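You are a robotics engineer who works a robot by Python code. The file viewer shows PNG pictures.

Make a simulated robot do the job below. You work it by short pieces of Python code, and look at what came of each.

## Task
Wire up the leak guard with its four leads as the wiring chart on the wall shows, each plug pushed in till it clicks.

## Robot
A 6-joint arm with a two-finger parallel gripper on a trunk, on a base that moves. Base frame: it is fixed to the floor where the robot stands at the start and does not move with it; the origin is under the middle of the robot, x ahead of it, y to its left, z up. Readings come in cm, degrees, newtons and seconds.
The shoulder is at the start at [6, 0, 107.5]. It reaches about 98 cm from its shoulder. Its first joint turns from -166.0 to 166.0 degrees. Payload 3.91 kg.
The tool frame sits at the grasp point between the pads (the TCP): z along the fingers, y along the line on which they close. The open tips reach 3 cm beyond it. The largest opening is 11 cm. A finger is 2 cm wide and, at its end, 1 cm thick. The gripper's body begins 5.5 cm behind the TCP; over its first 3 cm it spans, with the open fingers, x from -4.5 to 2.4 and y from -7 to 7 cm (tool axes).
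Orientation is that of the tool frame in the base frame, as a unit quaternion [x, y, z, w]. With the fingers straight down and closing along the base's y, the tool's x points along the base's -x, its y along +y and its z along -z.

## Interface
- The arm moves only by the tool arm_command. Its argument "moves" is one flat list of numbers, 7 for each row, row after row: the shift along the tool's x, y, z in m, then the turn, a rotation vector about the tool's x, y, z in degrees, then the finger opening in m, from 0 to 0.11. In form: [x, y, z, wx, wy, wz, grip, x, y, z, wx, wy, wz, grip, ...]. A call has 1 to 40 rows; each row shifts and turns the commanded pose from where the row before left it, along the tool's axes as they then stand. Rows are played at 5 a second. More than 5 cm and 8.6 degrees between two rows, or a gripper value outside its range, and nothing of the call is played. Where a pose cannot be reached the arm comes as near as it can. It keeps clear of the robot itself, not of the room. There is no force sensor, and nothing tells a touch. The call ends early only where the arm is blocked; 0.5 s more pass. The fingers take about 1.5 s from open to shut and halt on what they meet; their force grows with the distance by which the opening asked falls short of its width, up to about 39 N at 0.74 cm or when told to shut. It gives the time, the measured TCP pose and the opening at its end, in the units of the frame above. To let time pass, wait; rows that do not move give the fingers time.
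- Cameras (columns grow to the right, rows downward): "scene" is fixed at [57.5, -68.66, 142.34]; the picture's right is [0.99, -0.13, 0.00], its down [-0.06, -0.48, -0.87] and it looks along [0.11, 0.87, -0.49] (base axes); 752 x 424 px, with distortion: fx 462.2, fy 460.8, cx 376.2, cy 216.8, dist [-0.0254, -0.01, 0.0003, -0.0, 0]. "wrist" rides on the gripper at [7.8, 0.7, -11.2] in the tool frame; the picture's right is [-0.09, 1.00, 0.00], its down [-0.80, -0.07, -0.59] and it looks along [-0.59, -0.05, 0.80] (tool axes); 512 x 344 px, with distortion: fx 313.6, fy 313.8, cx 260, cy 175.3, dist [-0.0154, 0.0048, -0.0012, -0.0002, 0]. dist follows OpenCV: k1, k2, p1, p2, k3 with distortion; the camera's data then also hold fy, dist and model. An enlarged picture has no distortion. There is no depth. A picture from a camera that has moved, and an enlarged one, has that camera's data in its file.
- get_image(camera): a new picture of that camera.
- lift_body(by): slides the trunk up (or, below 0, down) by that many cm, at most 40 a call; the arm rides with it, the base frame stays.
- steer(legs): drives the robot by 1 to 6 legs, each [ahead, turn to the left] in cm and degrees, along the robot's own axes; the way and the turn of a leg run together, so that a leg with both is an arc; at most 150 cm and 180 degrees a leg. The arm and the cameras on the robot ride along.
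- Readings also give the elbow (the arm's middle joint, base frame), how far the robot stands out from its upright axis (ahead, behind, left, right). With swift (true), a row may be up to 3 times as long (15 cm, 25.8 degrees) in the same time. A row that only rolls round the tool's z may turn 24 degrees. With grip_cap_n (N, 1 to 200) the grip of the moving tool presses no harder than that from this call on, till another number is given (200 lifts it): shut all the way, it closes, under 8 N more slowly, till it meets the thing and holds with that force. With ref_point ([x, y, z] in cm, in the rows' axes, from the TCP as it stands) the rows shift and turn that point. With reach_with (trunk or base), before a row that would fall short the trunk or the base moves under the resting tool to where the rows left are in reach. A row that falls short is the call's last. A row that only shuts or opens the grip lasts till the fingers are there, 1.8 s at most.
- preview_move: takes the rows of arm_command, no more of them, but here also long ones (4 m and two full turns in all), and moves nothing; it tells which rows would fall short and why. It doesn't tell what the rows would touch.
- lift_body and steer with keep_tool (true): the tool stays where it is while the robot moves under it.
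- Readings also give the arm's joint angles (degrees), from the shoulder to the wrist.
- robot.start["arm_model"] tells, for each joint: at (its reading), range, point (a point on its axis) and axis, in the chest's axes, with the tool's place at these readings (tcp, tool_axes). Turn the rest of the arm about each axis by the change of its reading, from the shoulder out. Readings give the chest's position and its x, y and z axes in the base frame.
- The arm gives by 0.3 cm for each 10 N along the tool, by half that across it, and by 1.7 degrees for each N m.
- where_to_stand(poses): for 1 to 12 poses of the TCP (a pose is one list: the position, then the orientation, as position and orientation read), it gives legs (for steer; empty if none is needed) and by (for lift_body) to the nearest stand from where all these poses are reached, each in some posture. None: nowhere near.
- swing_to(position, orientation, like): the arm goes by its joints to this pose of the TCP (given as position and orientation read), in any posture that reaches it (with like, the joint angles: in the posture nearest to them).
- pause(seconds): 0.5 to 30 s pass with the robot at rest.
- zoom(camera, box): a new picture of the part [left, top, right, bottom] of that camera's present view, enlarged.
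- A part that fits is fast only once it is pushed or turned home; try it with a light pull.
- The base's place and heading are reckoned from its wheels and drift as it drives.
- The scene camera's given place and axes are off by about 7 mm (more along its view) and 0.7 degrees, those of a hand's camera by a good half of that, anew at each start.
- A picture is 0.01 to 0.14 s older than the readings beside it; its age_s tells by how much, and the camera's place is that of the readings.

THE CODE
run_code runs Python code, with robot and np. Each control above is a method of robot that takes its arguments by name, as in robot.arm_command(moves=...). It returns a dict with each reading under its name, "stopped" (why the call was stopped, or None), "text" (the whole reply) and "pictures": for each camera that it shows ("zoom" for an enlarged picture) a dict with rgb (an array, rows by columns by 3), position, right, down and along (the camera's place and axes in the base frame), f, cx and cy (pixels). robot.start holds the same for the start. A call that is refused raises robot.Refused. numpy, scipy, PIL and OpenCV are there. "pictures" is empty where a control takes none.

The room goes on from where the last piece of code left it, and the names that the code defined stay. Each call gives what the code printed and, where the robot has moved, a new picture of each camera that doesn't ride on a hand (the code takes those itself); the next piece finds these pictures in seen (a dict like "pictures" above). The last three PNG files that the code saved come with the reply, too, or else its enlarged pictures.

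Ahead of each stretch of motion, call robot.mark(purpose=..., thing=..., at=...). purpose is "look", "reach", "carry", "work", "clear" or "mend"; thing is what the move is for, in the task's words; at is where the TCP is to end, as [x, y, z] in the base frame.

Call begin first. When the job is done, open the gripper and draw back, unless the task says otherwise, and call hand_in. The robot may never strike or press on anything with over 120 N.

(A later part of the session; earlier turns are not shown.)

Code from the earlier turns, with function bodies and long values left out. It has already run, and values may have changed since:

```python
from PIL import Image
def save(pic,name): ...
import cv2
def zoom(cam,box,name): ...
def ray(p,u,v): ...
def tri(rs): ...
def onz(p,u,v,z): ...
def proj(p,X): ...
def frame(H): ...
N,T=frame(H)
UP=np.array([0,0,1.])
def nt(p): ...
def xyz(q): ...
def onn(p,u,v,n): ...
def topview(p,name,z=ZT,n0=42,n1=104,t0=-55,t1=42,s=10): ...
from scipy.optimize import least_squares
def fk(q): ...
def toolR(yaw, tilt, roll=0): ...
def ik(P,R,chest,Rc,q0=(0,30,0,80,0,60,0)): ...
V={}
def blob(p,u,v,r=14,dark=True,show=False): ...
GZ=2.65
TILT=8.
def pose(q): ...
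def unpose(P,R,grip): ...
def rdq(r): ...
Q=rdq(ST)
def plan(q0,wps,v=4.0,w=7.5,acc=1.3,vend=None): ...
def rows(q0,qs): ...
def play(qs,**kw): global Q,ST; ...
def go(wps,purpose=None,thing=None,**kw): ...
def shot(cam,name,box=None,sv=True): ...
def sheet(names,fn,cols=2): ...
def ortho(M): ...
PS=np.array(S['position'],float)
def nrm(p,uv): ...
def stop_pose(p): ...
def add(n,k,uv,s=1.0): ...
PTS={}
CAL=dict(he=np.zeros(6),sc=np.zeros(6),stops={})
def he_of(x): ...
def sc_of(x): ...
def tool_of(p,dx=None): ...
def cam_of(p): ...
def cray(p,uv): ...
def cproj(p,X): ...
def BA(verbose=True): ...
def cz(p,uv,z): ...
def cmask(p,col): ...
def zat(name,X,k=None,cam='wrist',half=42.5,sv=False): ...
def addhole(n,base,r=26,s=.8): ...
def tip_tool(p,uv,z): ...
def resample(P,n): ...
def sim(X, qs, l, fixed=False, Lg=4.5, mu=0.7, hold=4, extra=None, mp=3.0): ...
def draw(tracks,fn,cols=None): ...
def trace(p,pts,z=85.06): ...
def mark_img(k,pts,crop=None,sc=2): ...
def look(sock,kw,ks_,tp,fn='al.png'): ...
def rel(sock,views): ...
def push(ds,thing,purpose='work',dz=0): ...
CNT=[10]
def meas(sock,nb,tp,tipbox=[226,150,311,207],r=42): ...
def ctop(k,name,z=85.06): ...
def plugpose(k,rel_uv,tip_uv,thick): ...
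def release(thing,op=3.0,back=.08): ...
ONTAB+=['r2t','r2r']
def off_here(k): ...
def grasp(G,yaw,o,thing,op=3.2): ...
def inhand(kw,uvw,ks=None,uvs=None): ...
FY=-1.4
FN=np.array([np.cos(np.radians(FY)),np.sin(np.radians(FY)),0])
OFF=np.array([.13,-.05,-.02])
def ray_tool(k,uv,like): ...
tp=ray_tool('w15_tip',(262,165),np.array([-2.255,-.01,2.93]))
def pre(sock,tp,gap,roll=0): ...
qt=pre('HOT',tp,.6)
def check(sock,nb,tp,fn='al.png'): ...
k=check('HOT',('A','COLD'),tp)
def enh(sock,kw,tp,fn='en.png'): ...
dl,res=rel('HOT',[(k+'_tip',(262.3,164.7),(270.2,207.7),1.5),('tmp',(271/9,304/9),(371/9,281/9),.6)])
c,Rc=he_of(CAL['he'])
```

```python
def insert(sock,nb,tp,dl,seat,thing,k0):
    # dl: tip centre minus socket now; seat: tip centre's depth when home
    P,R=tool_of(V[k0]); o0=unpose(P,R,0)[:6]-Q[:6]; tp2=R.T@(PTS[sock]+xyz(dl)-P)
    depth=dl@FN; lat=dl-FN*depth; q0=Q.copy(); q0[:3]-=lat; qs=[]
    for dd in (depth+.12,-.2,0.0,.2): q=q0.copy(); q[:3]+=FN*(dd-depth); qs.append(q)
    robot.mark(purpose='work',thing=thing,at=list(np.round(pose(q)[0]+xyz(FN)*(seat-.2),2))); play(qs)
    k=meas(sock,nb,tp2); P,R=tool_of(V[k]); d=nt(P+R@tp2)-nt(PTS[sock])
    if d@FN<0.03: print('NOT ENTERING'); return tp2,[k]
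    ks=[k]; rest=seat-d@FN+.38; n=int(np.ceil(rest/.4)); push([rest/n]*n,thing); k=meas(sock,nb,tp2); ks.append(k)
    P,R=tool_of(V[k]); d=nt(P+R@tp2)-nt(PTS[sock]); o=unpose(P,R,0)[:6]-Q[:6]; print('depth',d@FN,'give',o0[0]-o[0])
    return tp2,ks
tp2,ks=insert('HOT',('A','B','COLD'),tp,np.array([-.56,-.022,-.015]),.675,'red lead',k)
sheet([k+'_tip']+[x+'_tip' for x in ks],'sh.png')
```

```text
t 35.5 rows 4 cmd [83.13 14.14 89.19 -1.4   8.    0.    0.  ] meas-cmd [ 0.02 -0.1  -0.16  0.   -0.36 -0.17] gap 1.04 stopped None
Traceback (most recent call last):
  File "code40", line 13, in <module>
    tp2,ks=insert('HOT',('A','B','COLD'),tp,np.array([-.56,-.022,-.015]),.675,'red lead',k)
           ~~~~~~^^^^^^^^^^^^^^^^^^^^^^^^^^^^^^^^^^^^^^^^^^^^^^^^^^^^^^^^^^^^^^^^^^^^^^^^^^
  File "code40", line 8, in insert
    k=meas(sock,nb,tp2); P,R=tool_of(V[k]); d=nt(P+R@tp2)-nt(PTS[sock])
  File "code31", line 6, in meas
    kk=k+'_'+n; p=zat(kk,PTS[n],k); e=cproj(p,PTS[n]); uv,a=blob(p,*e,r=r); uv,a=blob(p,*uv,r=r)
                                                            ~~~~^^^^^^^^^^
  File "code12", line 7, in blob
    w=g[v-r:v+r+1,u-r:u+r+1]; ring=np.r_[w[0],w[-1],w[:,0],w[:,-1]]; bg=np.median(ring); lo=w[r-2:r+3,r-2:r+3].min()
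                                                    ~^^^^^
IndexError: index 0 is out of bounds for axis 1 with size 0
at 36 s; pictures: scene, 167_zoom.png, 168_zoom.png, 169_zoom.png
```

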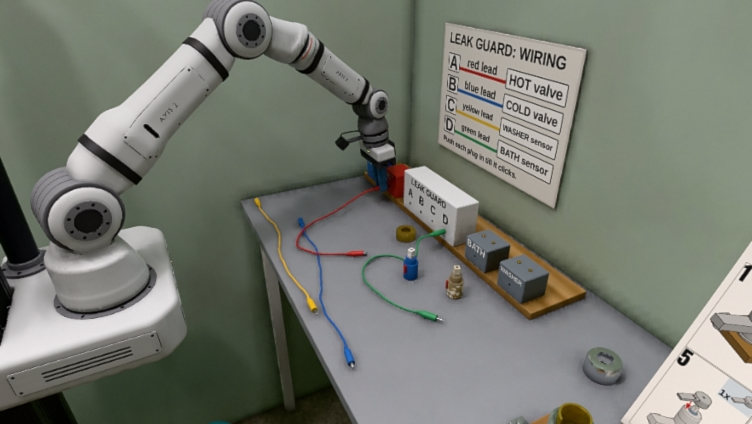

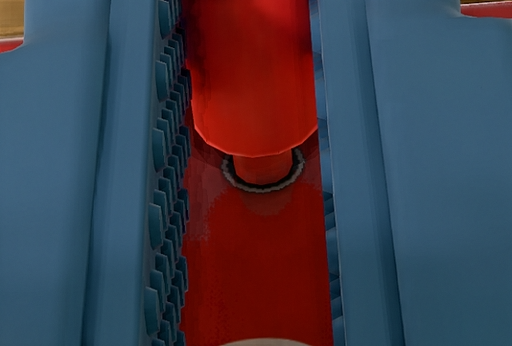

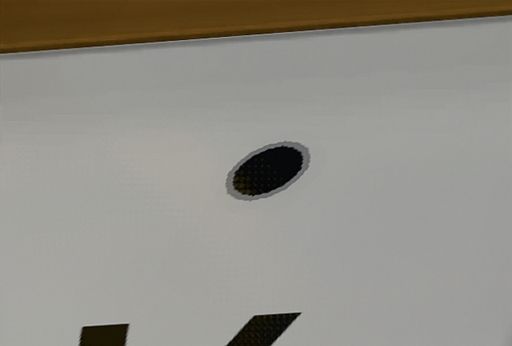

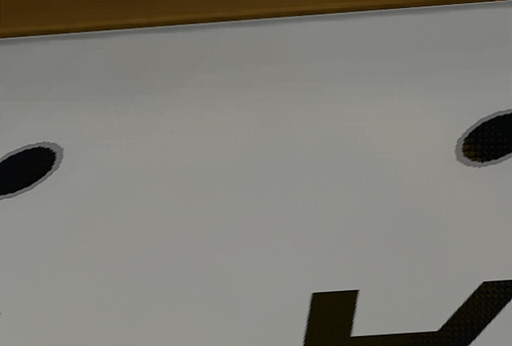

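```python
def meas(sock,nb,tp,tipbox=[226,150,311,207],r=48):
    CNT[0]+=1; k='w%d'%CNT[0]; shot('wrist',k,sv=False); shot('wrist',k+'_tip',tipbox,sv=False)
    for n in nb:
        u,v=cproj(V[k],PTS[n])
        if not(14<u<498 and 14<v<330): continue
        try:
            kk=k+'_'+n; p=zat(kk,PTS[n],k); e=cproj(p,PTS[n]); uv,a=blob(p,*e,r=r); uv,a=blob(p,*uv,r=r)
        except Exception as ex: print('skip',n); continue
        if np.linalg.norm(uv-e)<28 and 300<a<4500: add(n,kk,uv,.8)
        else: print('skip',n,e,uv,a)
    BA(False); P,R=tool_of(V[k]); print(k,'tip-sock',nt(P+R@tp)-nt(PTS[sock]),'true-cmd',np.round(unpose(P,R,0)[:6]-Q[:6],2)); return k
k0=k; P,R=tool_of(V[k0]); tp2=R.T@(PTS['HOT']+xyz([-.56,-.022,-.015])-P); print(tp2,off_here(k0))
k=meas('HOT',('A','COLD'),tp2); enh('HOT',k,tp2); zat('s'+k,PTS['HOT'],'s7b',cam='scene'); look('HOT',k+'_tip','s'+k,tp2)
```

```text
off [-0.52 -0.14 -0.14  0.01 -0.1  -0.13]
[-2.178 -0.009  2.811] [-0.524 -0.145 -0.138  0.01  -0.098 -0.126]
w102 tip-sock [-0.013  0.004  0.021] true-cmd [ 0.05 -0.1  -0.12 -0.04 -0.38 -0.22]
tip-sock [-0.013  0.004  0.021] px/cm 199.24594319953238 [369.301 273.977] [371.852 277.511]
tip - socket [-0.013  0.004  0.021]
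wrist tip [262.801 164.522] hole [262.488 163.973] scene tip [375.589 209.997] hole [375.872 210.39 ]
(172, 74, 3) (320, 165, 6)
at 36 s; pictures: en.png, al.png
```

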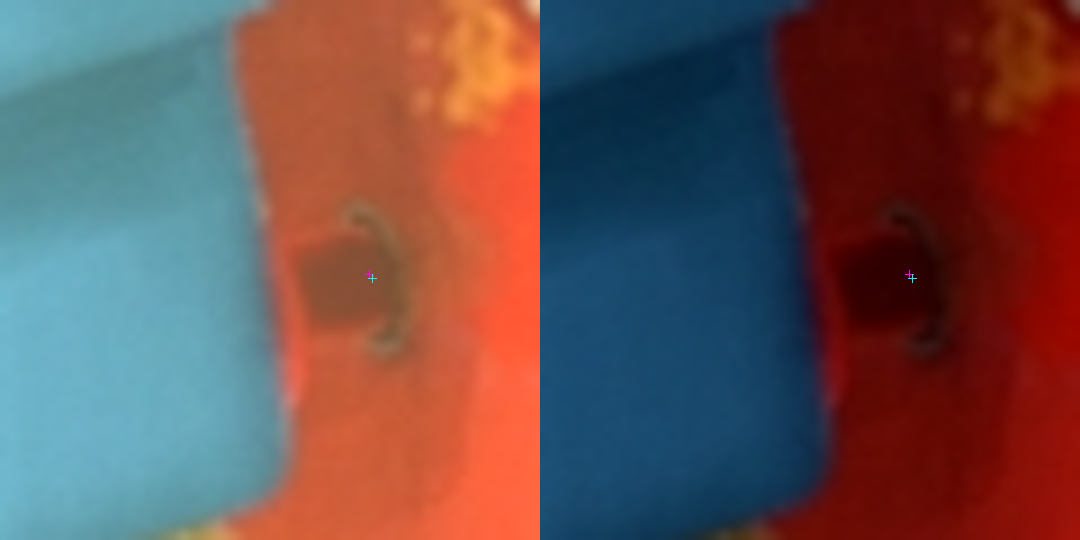

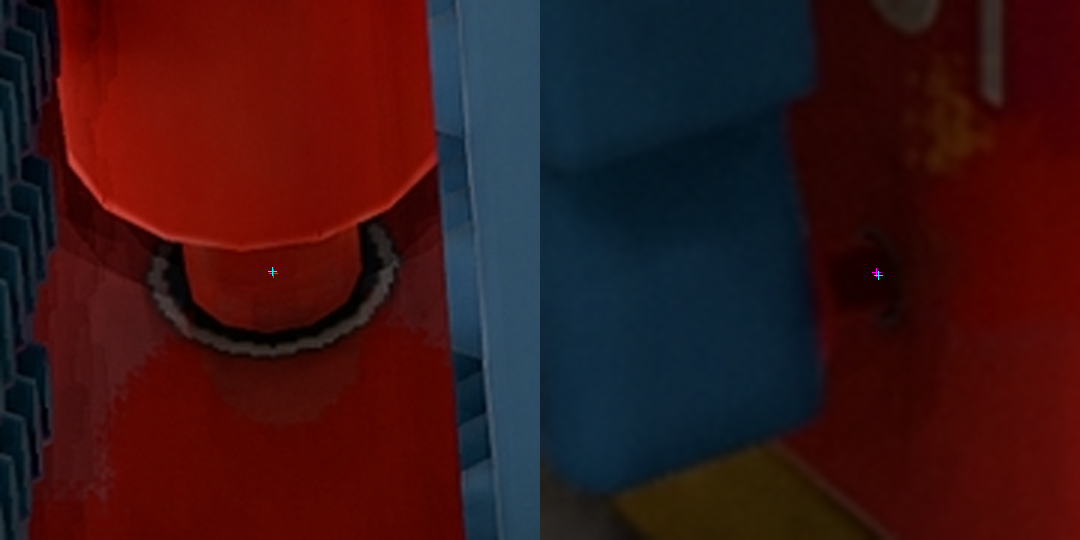

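```python
push([.3,.3,.28],'red lead'); k=meas('HOT',('A','COLD'),tp2); zat('s'+k,PTS['HOT'],'s7b',cam='scene'); sheet([k+'_tip','s'+k],'sh.png')
```

```text
t 36.8 rows 3 cmd [84.01 14.12 89.19 -1.4   8.    0.    0.  ] meas-cmd [-0.15 -0.1   0.03 -0.01 -0.71 -0.12] gap 1.04 stopped None
w103 tip-sock [ 0.693 -0.032  0.019] true-cmd [-0.13 -0.11 -0.1   0.   -0.68 -0.19]
at 37 s; pictures: scene, sh.png
```

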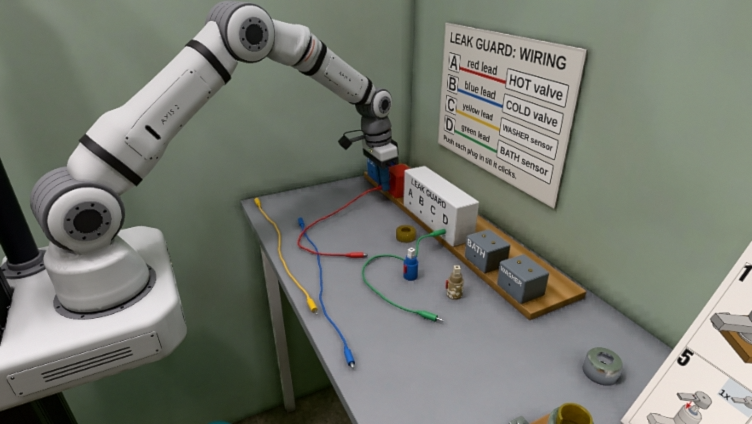

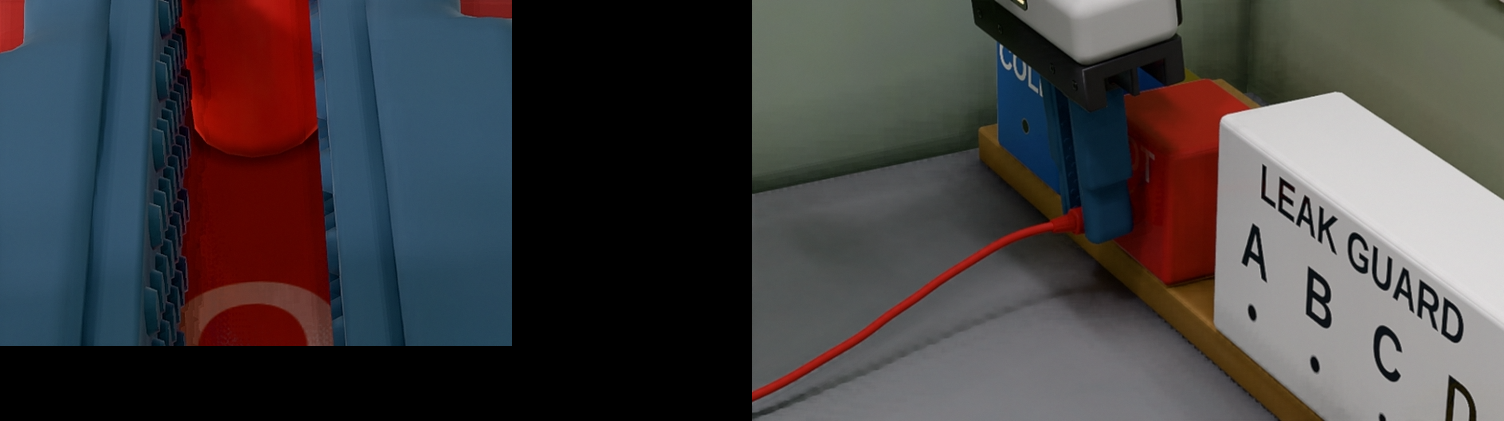

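```python
push([.13],'red lead'); k1=meas('HOT',('A','COLD'),tp2)
push([-.32,-.28],'red lead'); k2=meas('HOT',('A','COLD'),tp2)
sheet([k1+'_tip',k2+'_tip'],'sh.png')
shot('scene','sov',[230,140,620,410],sv=False); ctop('sov','top.png'); shot('scene','s_r1',[280,200,405,275])
```

```text
t 37.2 rows 1 cmd [84.14 14.11 89.19 -1.4   8.    0.    0.  ] meas-cmd [-0.28 -0.1   0.03 -0.01 -0.82 -0.1 ] gap 1.04 stopped None
w104 tip-sock [ 0.693 -0.032  0.018] true-cmd [-0.26 -0.11 -0.08  0.02 -0.78 -0.18]
t 37.8 rows 2 cmd [83.54 14.13 89.19 -1.4   8.    0.    0.  ] meas-cmd [ 0.32 -0.12  0.02 -0.01 -0.15 -0.32] gap 1.04 stopped None
w105 tip-sock [ 0.694 -0.012  0.023] true-cmd [ 0.34 -0.11 -0.1  -0.06 -0.15 -0.22]
at 38 s; pictures: scene, sh.png, top.png, s_r1.png
```

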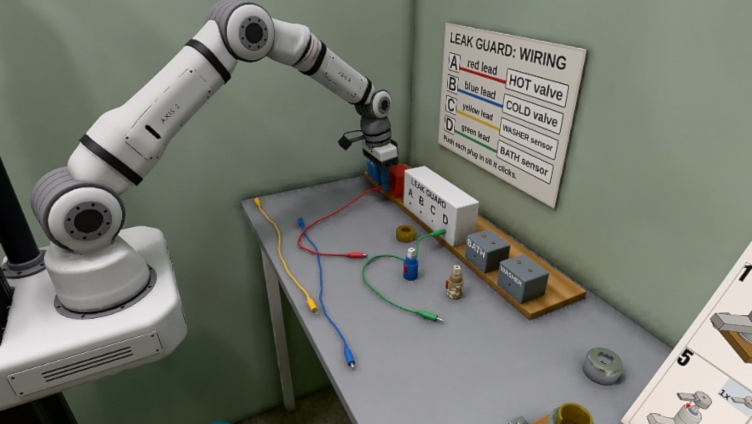

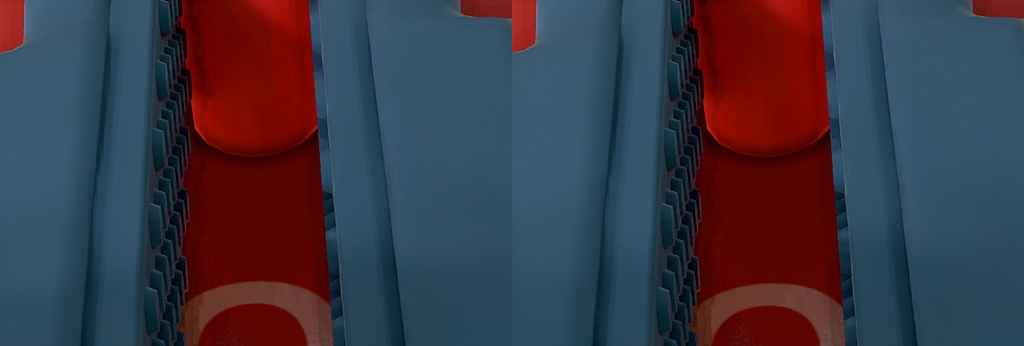

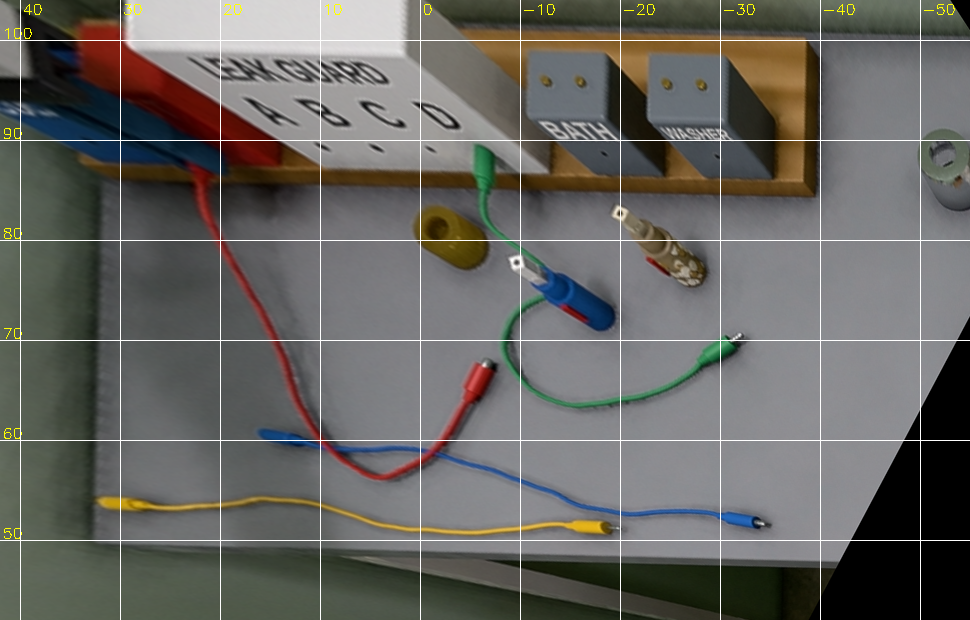

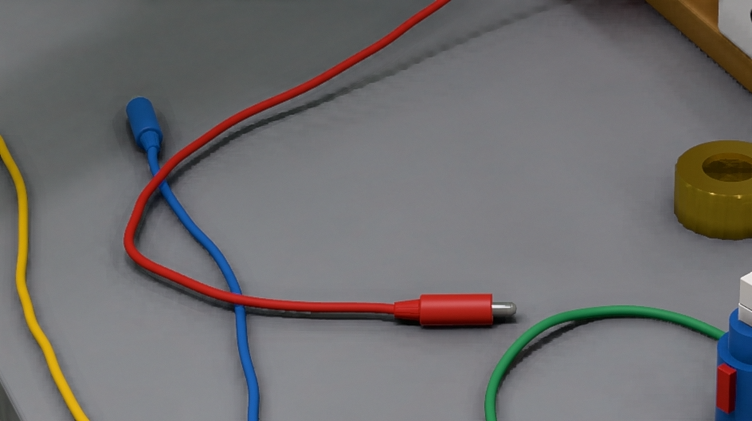

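```python
G,yaw,d=plugpose('s_r1',(395,310),(508,310),True)
q2=release('red lead')
h=G-OFF-d*.3; h[2]=89.3
wps=[np.r_[q2[:3],FY,TILT,0,3.0],[77,7,95,-10,TILT,0,3.5],np.r_[h[:2]+[1.2,1.5],92.3,yaw+2,TILT,0,3.6],np.r_[h,yaw,TILT,0,3.6]]
go(wps,'reach','red lead',v=3.5,acc=1.1)
shot('wrist','h3'); shot('wrist','h3_p',[205,65,335,165])
```

```text
len 4.4011060977024785 G [65.552 -6.383 85.449] yaw -28.102611838681625
t 38.6 rows 1 cmd [83.54 14.13 89.19 -1.4   8.    0.    3.  ] meas-cmd [ 0.34 -0.02  0.07 -0.01 -0.15 -0.32] gap 2.95 stopped None
t 41.6 rows 13 cmd [ 65.16  -6.19  89.3  -28.1    8.     0.     3.6 ] meas-cmd [ 0.12 -0.07  0.06 -0.13 -0.18  0.02] gap 3.54 stopped None
at 42 s; pictures: scene, h3.png, h3_p.png
```

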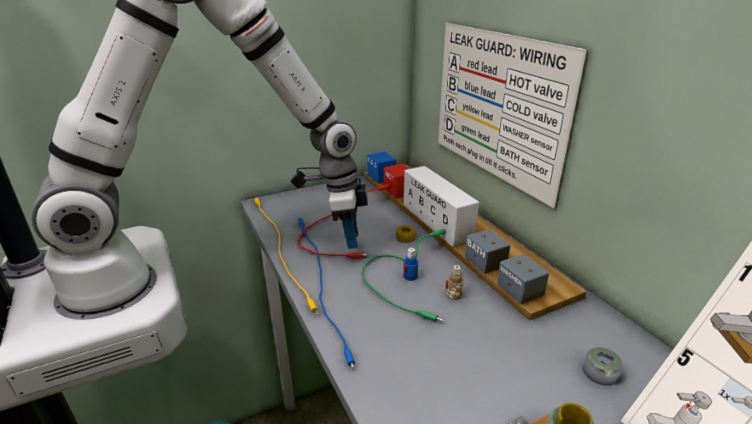

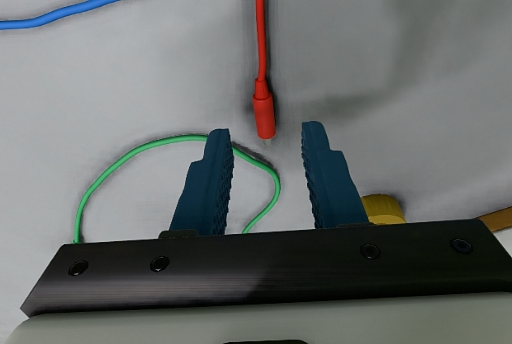

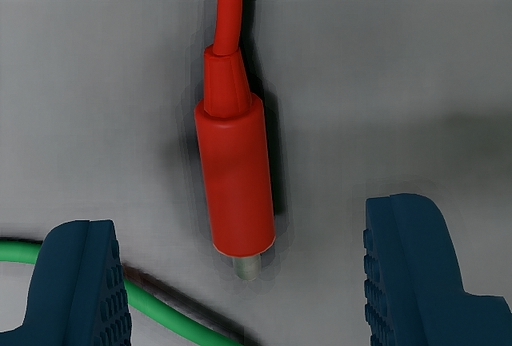

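```python
def obsplug(nm,ks,rs,ts,kw,rw,tw):
    add(nm+'t',ks,ts,2); add(nm+'t',kw,tw,2); add(nm+'r',ks,rs,2.5); add(nm+'r',kw,rw,2.5)
    a=nt(tri([cray(V[ks],rs),cray(V[kw],rw)])[0]); b=nt(tri([cray(V[ks],ts),cray(V[kw],tw)])[0]); print('tri',a,b); return a,b
a,b=obsplug('r3','s_r1',(395,310),(508,310),'h3_p',(222.5,55),(247.5,266))
assert abs(a[2]-b[2])<.25
ONTAB+=['r3t','r3r']; BA(False); ZA=CAL['ex'][2]; print(CAL['ex'],CAL['he'])
G,yaw,d=plugpose('h3_p',(222.5,55),(247.5,266),True); o=off_here('h3_p')
grasp(G-d*.08,yaw,o,'red lead',op=3.0)
shot('wrist','g3',sv=False); shot('wrist','g3_p',[200,100,350,220],sv=False); shot('wrist','g3_tip',[226,150,311,207],sv=False); shot('scene','sg3',[290,215,415,285]); sheet(['g3_p','g3_tip'],'sh.png')
```

```text
tri [63.72  -5.589 85.594] [67.62  -7.614 85.58 ]
[ 0.965  0.087 85.504 85.028  2.463 89.197  2.972] [ 0.53  -0.184 -0.093  0.099 -0.48   0.174]
len 4.421033362807977 G [65.606 -6.548 85.504] yaw -27.353492873299288
off [ 0.08 -0.03  0.08 -0.15 -0.21 -0.01]
t 43.5 rows 6 cmd [ 65.43  -6.47  85.52 -27.28   8.     0.     0.  ] meas-cmd [ 0.11 -0.08  0.01  0.08 -0.3  -0.06] gap 1.07 stopped None
at 44 s; pictures: scene, sg3.png, sh.png
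```

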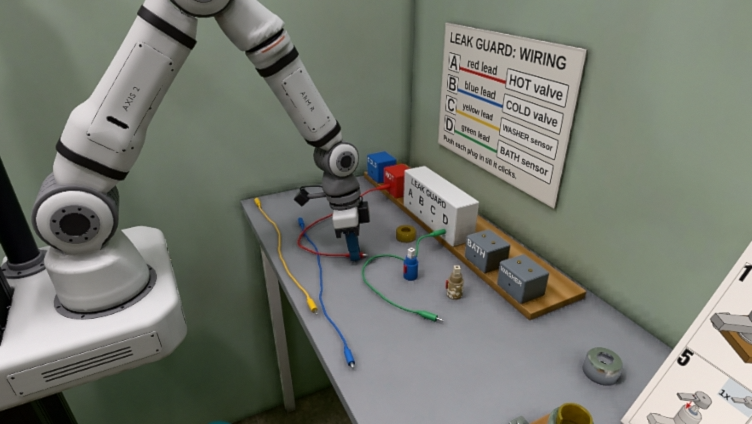

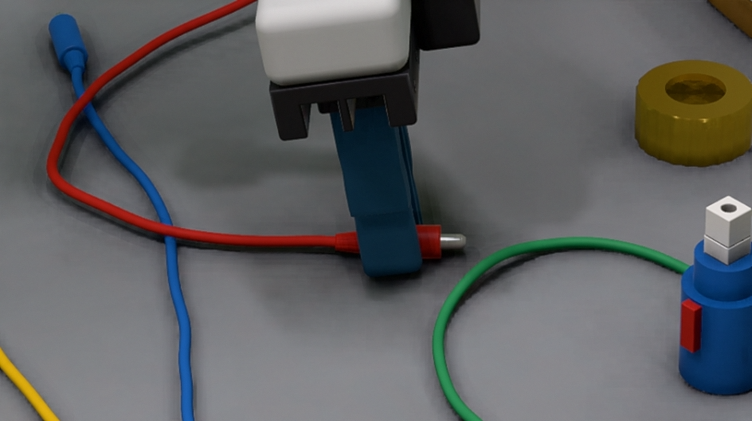

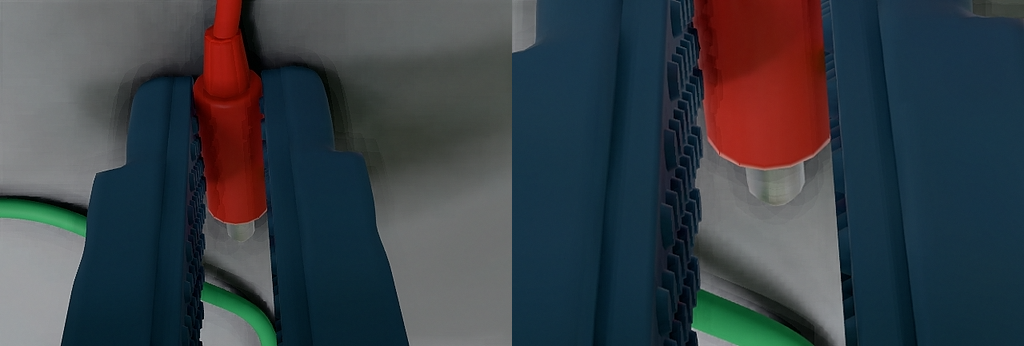

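```python
tp=inhand('g3_tip',(264.3,176),'sg3',(458,241.5))
c,Rc=he_of(CAL['he']); dr=(tp-c)/np.linalg.norm(tp-c); tp=tp-dr*.08; print(tp)
qt=pre('A',tp,.62); print(qt)
go([np.r_[Q[:2]+[.8,.1],88.5,Q[3]+2,TILT,0,0],[73,-.5,91.5,-11,TILT,0,0],qt+[-1.8,-.1,.4,0,0,0,0],qt],'carry','red lead',v=3,acc=1.0,vend=.35)
k=check('A',('B','C','HOT')[:2],tp); enh('A',k,tp)
```

```text
by table [-2.473 -0.015  3.02 ]
by scene [-2.392 -0.026  2.963] [0.03, 0.03]
[-2.385 -0.018  2.928]
[81.948  3.112 89.167 -1.4    8.     0.     0.   ]
t 46.7 rows 14 cmd [81.95  3.11 89.17 -1.4   8.    0.    0.  ] meas-cmd [ 0.2  -0.16  0.04 -0.21  0.02  0.02] gap 1.06 stopped None
w106 tip-sock [-0.516 -0.032  0.034] true-cmd [ 0.24 -0.09  0.   -0.22  0.03 -0.02]
tip - socket [-0.516 -0.032  0.034]
wrist tip [263.426 174.492] hole [272.021 209.283] scene tip [365.163 212.638] hole [375.416 210.356]
(173, 84, 3) (320, 165, 6)
tip-sock [-0.516 -0.032  0.034] px/cm 214.95932699548504 [275.471 297.739] [367.74  277.203]
at 47 s; pictures: scene, al.png, w106.png, en.png
```

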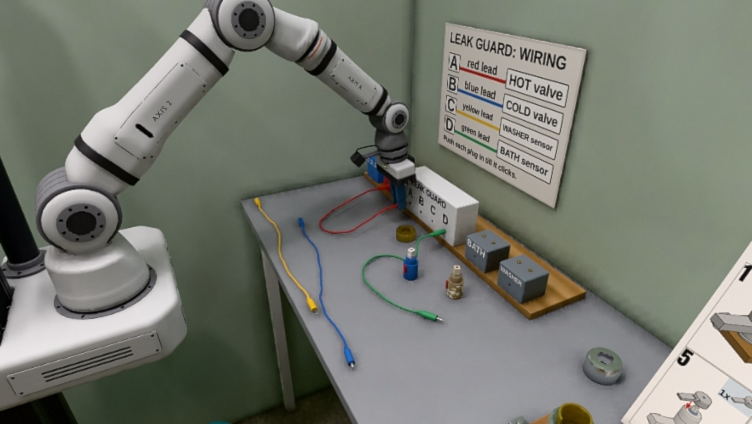

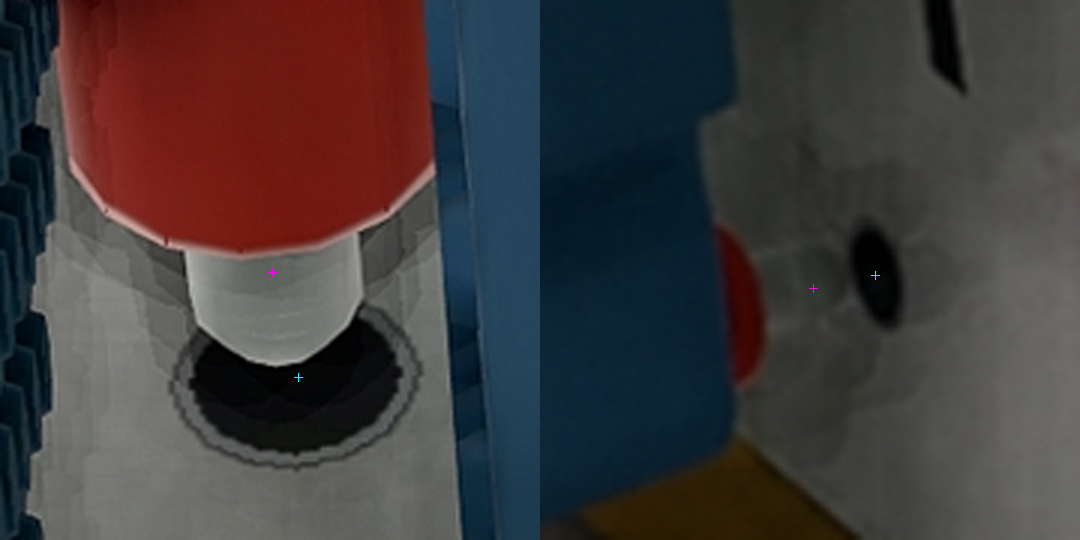

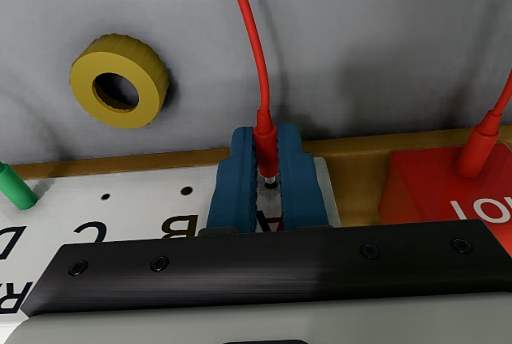

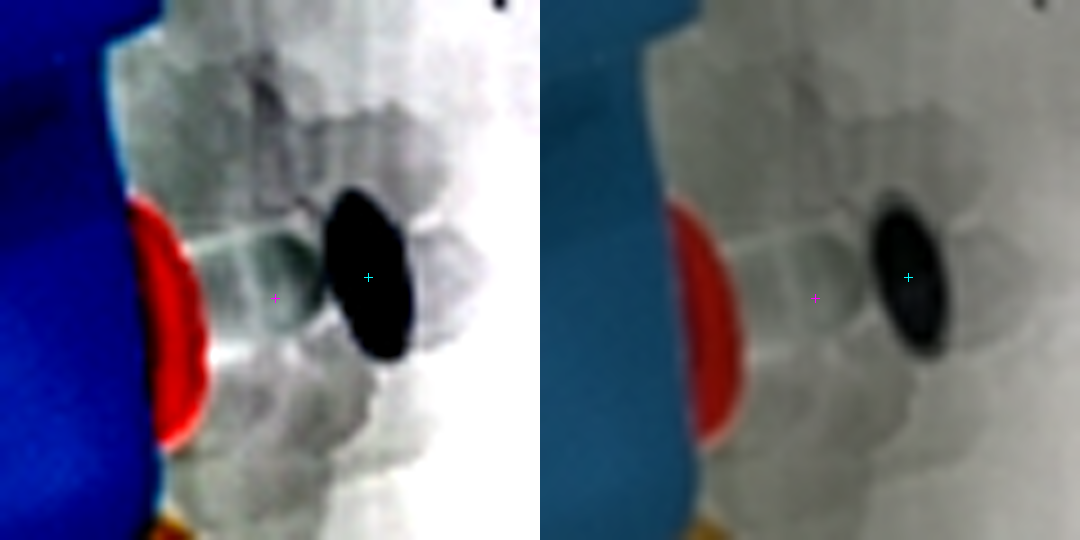

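```python
add('A',k+'_tip',(271.7,210),1.0); BA(False)
dl,res=rel('A',[(k+'_tip',(264.2,176.7),(271.7,210),1.5),('tmp',(267/9,285/9),(369/9,276/9),.6)]); print(dl,res)
def insert(sock,nb,dl,seat,thing,k0,press=.45):
    P,R=tool_of(V[k0]); o0=unpose(P,R,0)[:6]-Q[:6]; tp2=R.T@(PTS[sock]+xyz(dl)-P)
    depth=dl@FN; lat=dl-FN*depth; q0=Q.copy(); q0[:3]-=lat; qs=[]
    for dd in (min(depth+.12,-.3),-.18,0.02,.25): q=q0.copy(); q[:3]+=FN*(dd-depth); qs.append(q)
    robot.mark(purpose='work',thing=thing,at=list(np.round(pose(q)[0],2))); play(qs)
    k=meas(sock,nb,tp2); P,R=tool_of(V[k]); d=nt(P+R@tp2)-nt(PTS[sock]); ks=[k]
    if d@FN<-0.06: print('NOT ENTERING'); return tp2,ks,False
    rest=seat-.25+press; n=int(np.ceil(rest/.36)); push([rest/n]*n,thing); k=meas(sock,nb,tp2); ks.append(k)
    P,R=tool_of(V[k]); d=nt(P+R@tp2)-nt(PTS[sock]); o=unpose(P,R,0)[:6]-Q[:6]; give=o0[0]-o[0]; print('depth',d@FN,'give',give)
    if d@FN<seat-.07 or give<.3: print('NOT SURE HOME'); return tp2,ks,False
    push([-(give+.12)/2]*2,thing); k=meas(sock,nb,tp2); ks.append(k)
    return tp2,ks,True
tp2,ks,ok=insert('A',('B','C'),dl,.69,'red lead',k)
sheet([k+'_tip']+[x+'_tip' for x in ks],'sh.png')
```

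```text
[-0.562 -0.019  0.1  ] [-0.002 -0.03   0.033 -0.041]
t 47.8 rows 4 cmd [82.76  3.13 89.07 -1.4   8.    0.    0.  ] meas-cmd [ 0.09 -0.12  0.2  -0.22 -0.23 -0.06] gap 1.06 stopped None
w107 tip-sock [-0.001 -0.002  0.03 ] true-cmd [-0.02 -0.09  0.05 -0.2  -0.2  -0.03]
t 48.7 rows 3 cmd [83.65  3.1  89.07 -1.4   8.    0.    0.  ] meas-cmd [-0.23 -0.04 -0.   -0.34 -0.55  0.11] gap 1.06 stopped None
w108 tip-sock [ 0.705 -0.031  0.022] true-cmd [-0.2  -0.09  0.05 -0.21 -0.5   0.01]
depth 0.7060090001644739 give 0.4279961544440596
t 49.2 rows 2 cmd [83.1   3.12 89.07 -1.4   8.    0.    0.  ] meas-cmd [ 0.32 -0.07 -0.02 -0.34  0.01  0.03] gap 1.06 stopped None
w109 tip-sock [ 0.703 -0.024  0.025] true-cmd [ 0.35 -0.09  0.03 -0.3  -0.   -0.06]
at 49 s; pictures: scene, sh.png
```

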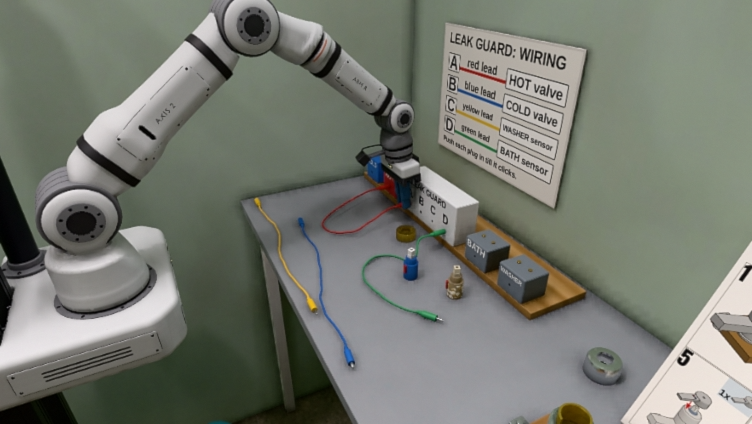

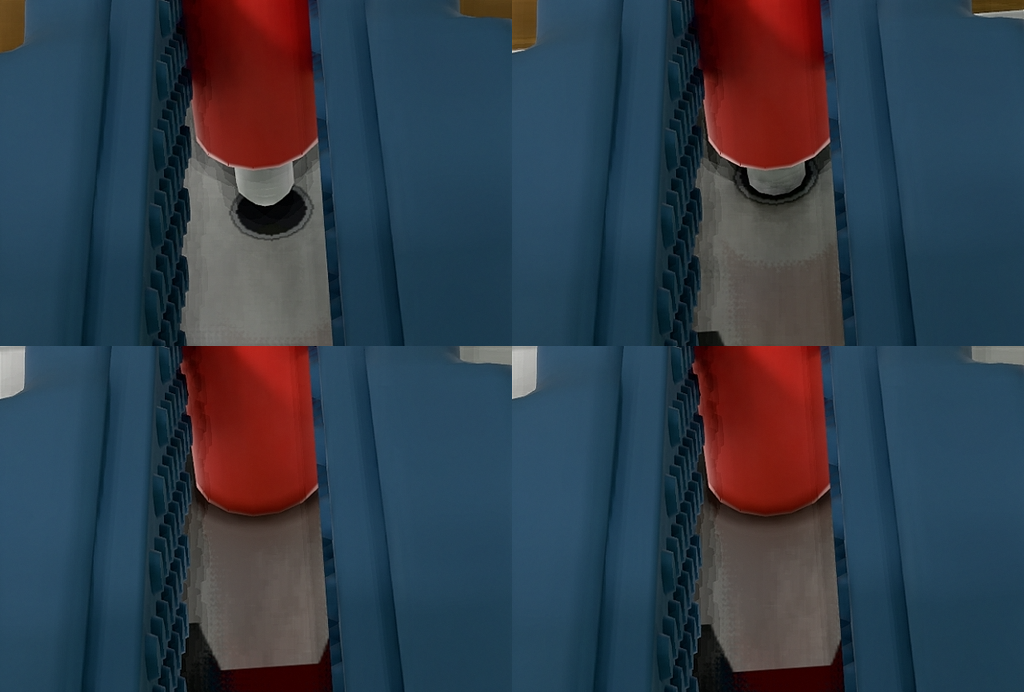

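```python
shot('scene','sov',[230,140,620,410],sv=False); ctop('sov','top.png'); shot('scene','s_b1',[260,185,385,255])
def cn(p,uv,n):
    o,d=cray(p,uv); return nt(o+d*(n-o@N)/(d@N))
print('corner',cn(V['s7b'],(410,100),101.3),'table corner',cz(V['s7b'],(241,198),84.9),cz(V['s7b'],(362,177),84.9),cz(V['s7b'],(670,349),84.9))
print('from hand',cz(V['w3'],(482,217),84.9),cz(V['w2'],(412,193),84.9),cz(V['w2'],(511,129),84.9))
```

```text
corner [101.3    30.548 106.283] table corner [50.444 34.265 84.9  ] [85.773 31.221 84.9  ] [100.286 -55.999  84.9  ]
from hand [49.934 29.158 84.9  ] [67.377 33.018 84.9  ] [54.811 33.846 84.9  ]
at 49 s; pictures: top.png, s_b1.png
```

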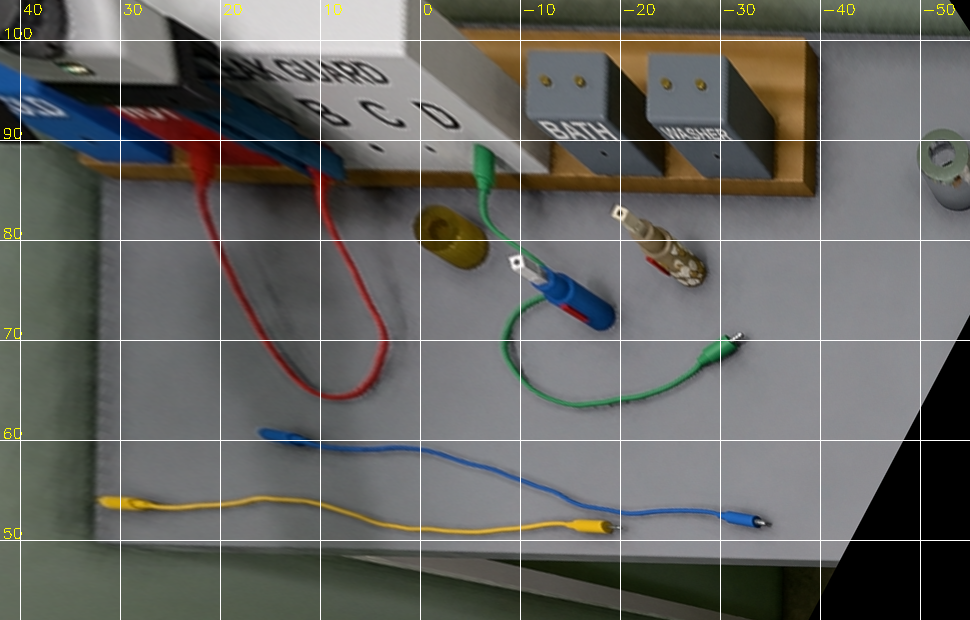

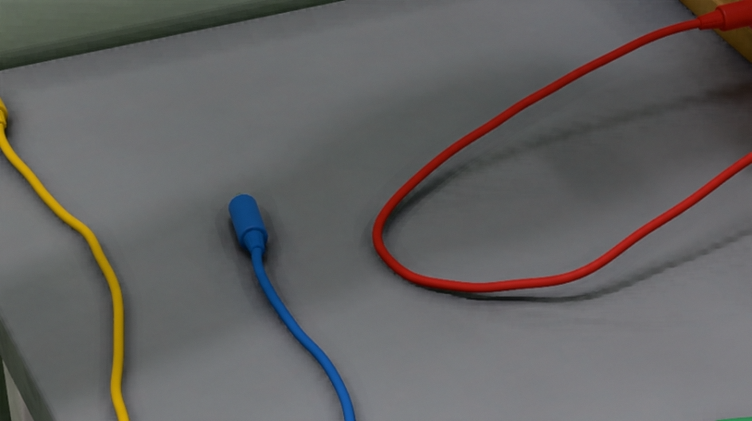

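```python
a=cz(V['w2_b1'],(166,55),ZA); b=nt(PTS['b1t']); print(a,b,cz(V['s_b1'],(256,249),ZA))
d=(b-a); d[2]=0; d/=np.linalg.norm(d); yaw=np.degrees(np.arctan2(d[1],d[0])); G=b-d*2.4; print(G,yaw)
q2=release('red lead')
h=G-OFF-d*.3; h[2]=89.3
wps=[np.r_[q2[:3],FY,TILT,0,3.0],[75,5.5,96,20,TILT,0,3.5],np.r_[h[:2]+[2,-1.3],92.6,yaw-10,TILT,0,3.6],np.r_[h,yaw,TILT,0,3.6]]
go(wps,'reach','blue lead',v=3.5,acc=1.1)
shot('wrist','h4'); shot('wrist','h4_p',[205,65,335,165])
```

```text
[59.665 10.524 85.504] [60.458 14.929 85.497] [59.673 10.694 85.504]
[60.033 12.567 85.497] 79.78677647864092
t 50.0 rows 1 cmd [83.1   3.12 89.07 -1.4   8.    0.    3.  ] meas-cmd [ 0.16 -0.14 -0.01 -0.32  0.15  0.12] gap 3.05 stopped None
t 53.5 rows 15 cmd [59.85 12.32 89.3  79.79  8.    0.    3.6 ] meas-cmd [ 0.29  0.19 -0.14 -0.01 -0.19  0.02] gap 3.54 stopped None
at 53 s; pictures: scene, h4.png, h4_p.png
```

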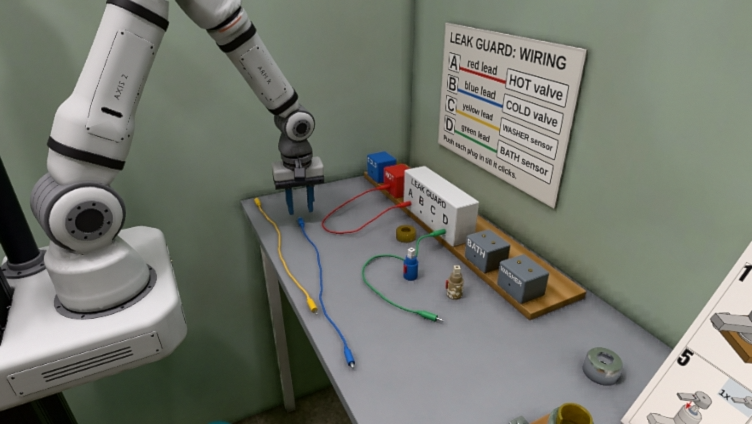

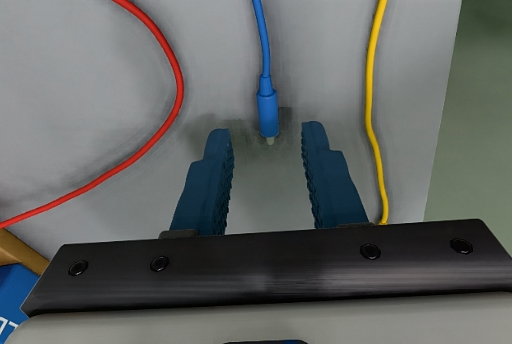

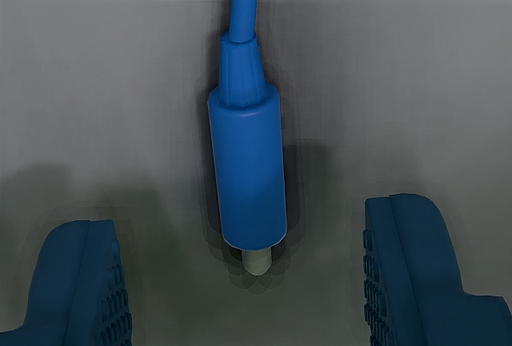

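```python
G,yaw,d=plugpose('h4_p',(239,41),(257,261),True); o=off_here('h4_p')
grasp(G-d*.05,yaw,o,'blue lead',op=3.0)
shot('wrist','g4',sv=False); shot('wrist','g4_p',[200,100,350,220],sv=False); shot('wrist','g4_tip',[226,150,311,207],sv=False); sheet(['g4_p','g4_tip'],'sh.png')
```

```text
len 4.485082176283187 G [60.042 12.721 85.504] yaw 79.35882101109023
off [ 0.29  0.15 -0.12 -0.03 -0.15  0.06]
t 55.4 rows 6 cmd [59.82 12.62 85.52 79.37  8.    0.    0.  ] meas-cmd [ 0.27 -0.12 -0.05  0.14 -0.12 -0.05] gap 1.03 stopped None
at 55 s; pictures: scene, sh.png
```

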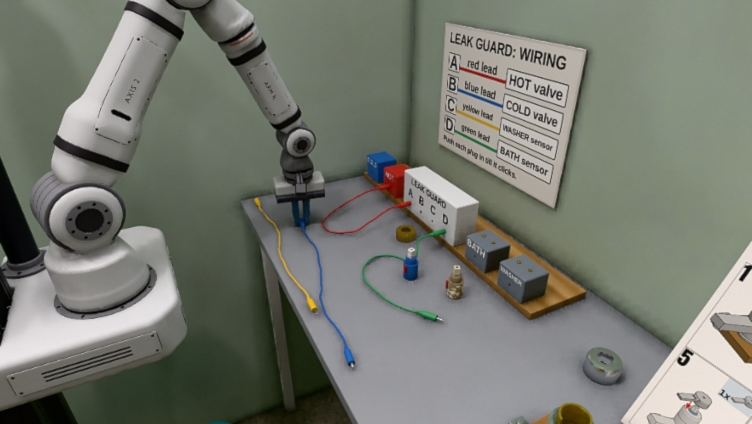

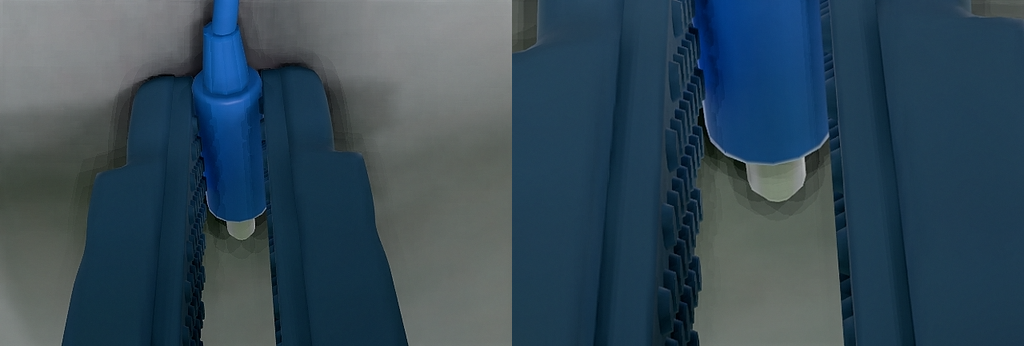

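```python
def shrink(tp,a=.16):
    c,Rc=he_of(CAL['he']); return tp-(tp-c)/np.linalg.norm(tp-c)*a
tp=shrink(inhand('g4_tip',(264.5,172))); print(tp)
OFF=np.array([.2,-.08,-.04])
qt=pre('COLD',tp,.62,roll=8); print(qt)
wps=[np.r_[Q[:2]+[.3,1.5],89,Q[3]-3,TILT,0,0],[64,20.5,96,48,TILT,2,0],[74,23.5,96,12,TILT,7,0],qt+[-1.8,0,.7,0,0,0,0],qt]
print(robot.preview_move(moves=rows(Q,plan(Q,wps,v=3.3,acc=1.0,vend=.35)))['text'])
go(wps,'carry','blue lead',v=3.3,acc=1.0,vend=.35)
k=check('COLD',(),tp); enh('COLD',k,tp)
```

```text
by table [-2.338 -0.005  2.904]
[-2.242  0.     2.776]
[82.588 24.652 89.068 -1.4    8.     8.     0.   ]
every row is in reach
t 59.8 rows 20 cmd [82.59 24.65 89.07 -1.4   8.    8.    0.  ] meas-cmd [ 0.24 -0.05 -0.02  0.05 -0.06  0.17] gap 1.03 stopped None
w110 tip-sock [-0.591  0.076  0.005] true-cmd [ 0.23 -0.02 -0.04  0.09  0.01  0.19]
tip - socket [-0.591  0.076  0.005]
wrist tip [264.5 172. ] hole [262.498 216.494] scene tip [364.186 212.181] hole [375.956 210.506]
(174, 82, 3) (320, 165, 6)
tip-sock [-0.591  0.076  0.005] px/cm 186.60507770023497 [266.672 293.63 ] [372.6   278.552]
at 60 s; pictures: scene, al.png, w110.png, en.png
```

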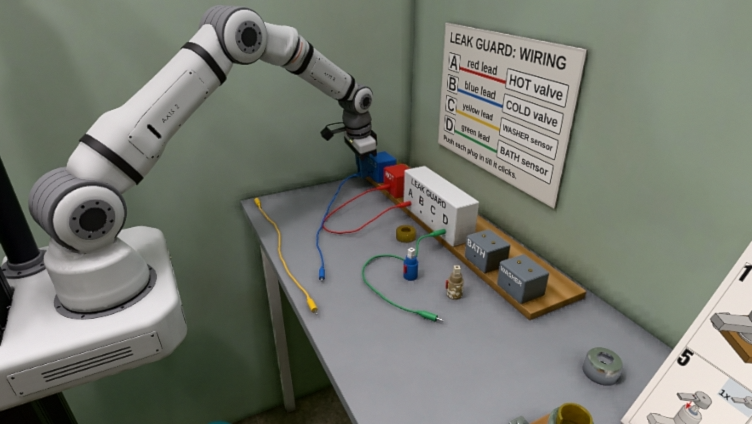

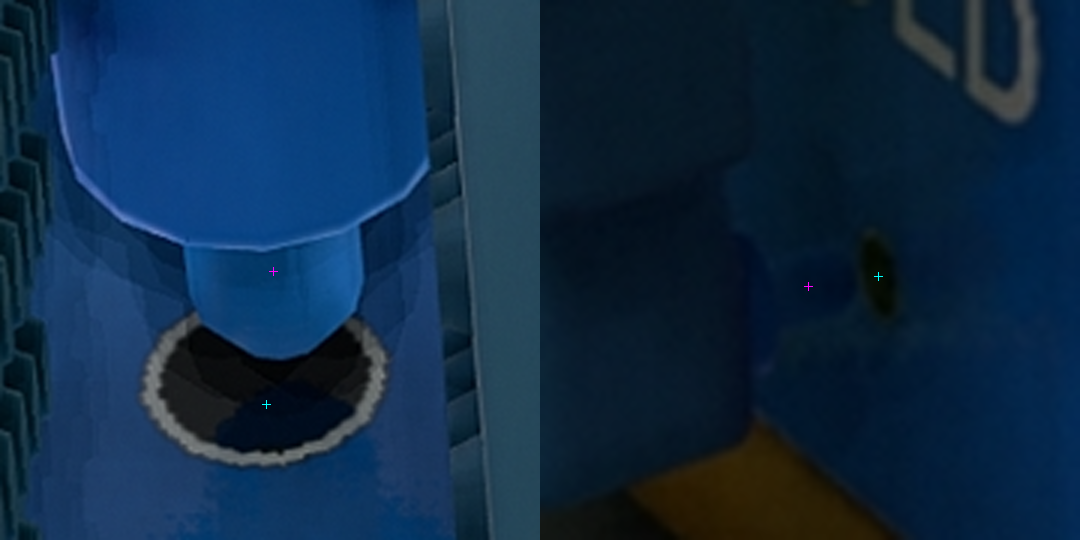

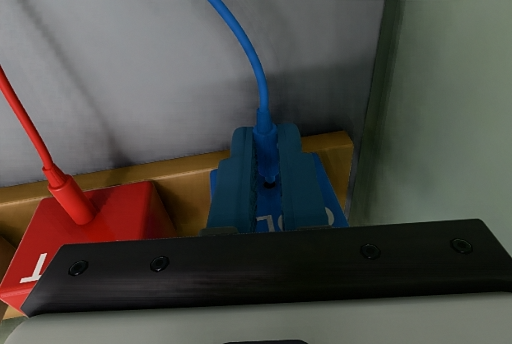

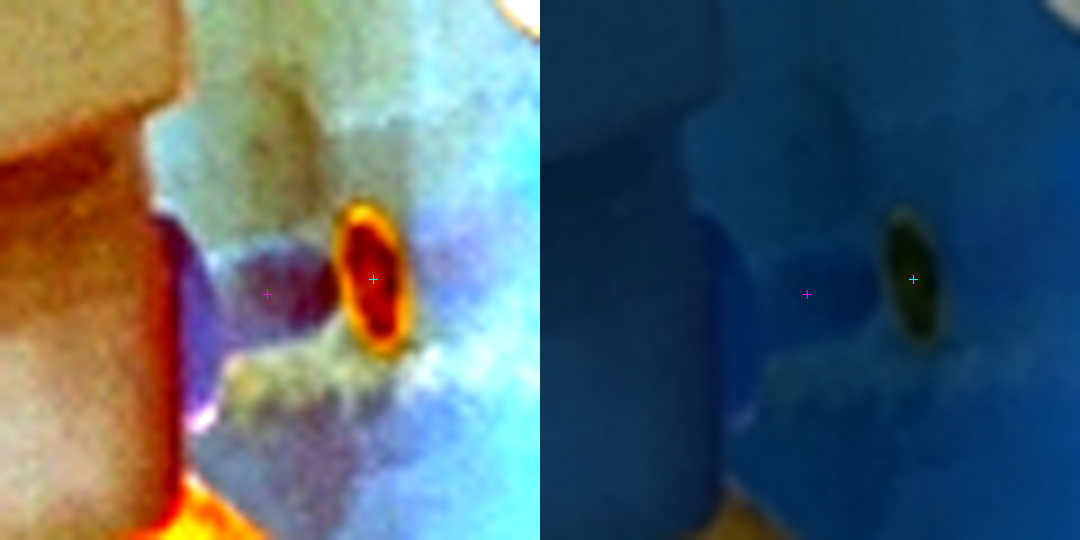

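```python
import inspect
add('COLD',k+'_tip',(262,208.7),1.0); BA(False)
dl,res=rel('COLD',[(k+'_tip',(265,172),(262,208.7),1.5),('tmp',(290/9,290/9),(373/9,279/9),.6)]); print(dl,res)
P,R=tool_of(V[k]); print('model',nt(P+R@tp)-nt(PTS['COLD']))
LM={}
def addlm(name,k,uv,plane):
    if plane=='face': nv=xyz(FN); c0=PTS['A']@nv
    else: nv=UP; c0=plane
    o,d=cray(V[k],uv); X=o+d*(c0-o@nv)/(d@nv); p=zat(k+'_'+name,X,k); LM[name]=(p,X,nv,c0); return k+'_'+name
def lm_shift(name,k,hw=55):
    p0,X,nv,c0=LM[name]; p=zat(k+'_'+name,X,k); e=cproj(p,X); u0,v0=int(round(e[0])),int(round(e[1]))
    uu,vv=np.meshgrid(np.arange(u0-hw,u0+hw+1),np.arange(v0-hw,v0+hw+1)); o,R=cam_of(p); D=np.stack([(uu-p['cx'])/p['f'],(vv-p['cy'])/p['f'],np.ones_like(uu,float)],-1)@R.T
    W=o+D*((c0-o@nv)/(D@nv))[...,None]; o0,R0=cam_of(p0); Y=(W-o0)@R0
    def feat(im):
        g=np.log(np.asarray(im).astype(np.float32)+12); g=cv2.GaussianBlur(g,(0,0),1.5); return g-cv2.GaussianBlur(g,(0,0),10)
    t=cv2.remap(feat(p0['rgb']),(p0['cx']+p0['f']*Y[...,0]/Y[...,2]).astype(np.float32),(p0['cy']+p0['f']*Y[...,1]/Y[...,2]).astype(np.float32),cv2.INTER_LINEAR)
    S_=28; im=np.pad(feat(p['rgb']),((200,200),(200,200),(0,0)))[200+v0-hw-S_:200+v0+hw+S_+1,200+u0-hw-S_:200+u0+hw+S_+1]
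    m=cv2.matchTemplate(im,t,cv2.TM_CCOEFF_NORMED); j,i=np.unravel_index(m.argmax(),m.shape)
    return p,e+np.array([i-S_,j-S_]),m.max()
_meas=meas
def meas(sock,nb,tp,**kw):
    lms=[n for n in nb if n in LM]
    if not lms: return _meas(sock,nb,tp,**kw)
    CNT[0]+=1; k='w%d'%CNT[0]; shot('wrist',k,sv=False); shot('wrist',k+'_tip',[226,150,311,207],sv=False); obs=[]
    for n in lms:
        p,uv,sc=lm_shift(n,k)
        if sc>.6: obs.append((p,uv,LM[n][1]))
        else: print('skip',n,sc)
    st=V[k]['stop']
    def f(x):
        CAL['stops'][st]=x; return np.concatenate([(cproj(p,X)-uv)/1.2 for p,uv,X in obs]+[x/np.array([.07]*3+[.12]*3)])
    s=least_squares(f,np.zeros(6),loss='soft_l1',f_scale=2.); CAL['stops'][st]=s.x
    P,R=tool_of(V[k]); print(k,'tip-sock',nt(P+R@tp)-nt(PTS[sock]),'true-cmd',np.round(unpose(P,R,0)[:6]-Q[:6],2),'res',np.round(s.fun[:-6],1)); return k
ks=[addlm('hotc',k,(152,182),'face'),addlm('brd',k,(344,132),86.3),addlm('hotl',k,(42,199),'face'),addlm('T',k,(38,268),'face')]
sheet(ks,'sh.png')
```

```text
[-0.465  0.076 -0.01 ] [ 0.045  0.25  -0.325  0.401]
model [-0.543  0.065  0.061]
at 60 s; pictures: sh.png
```

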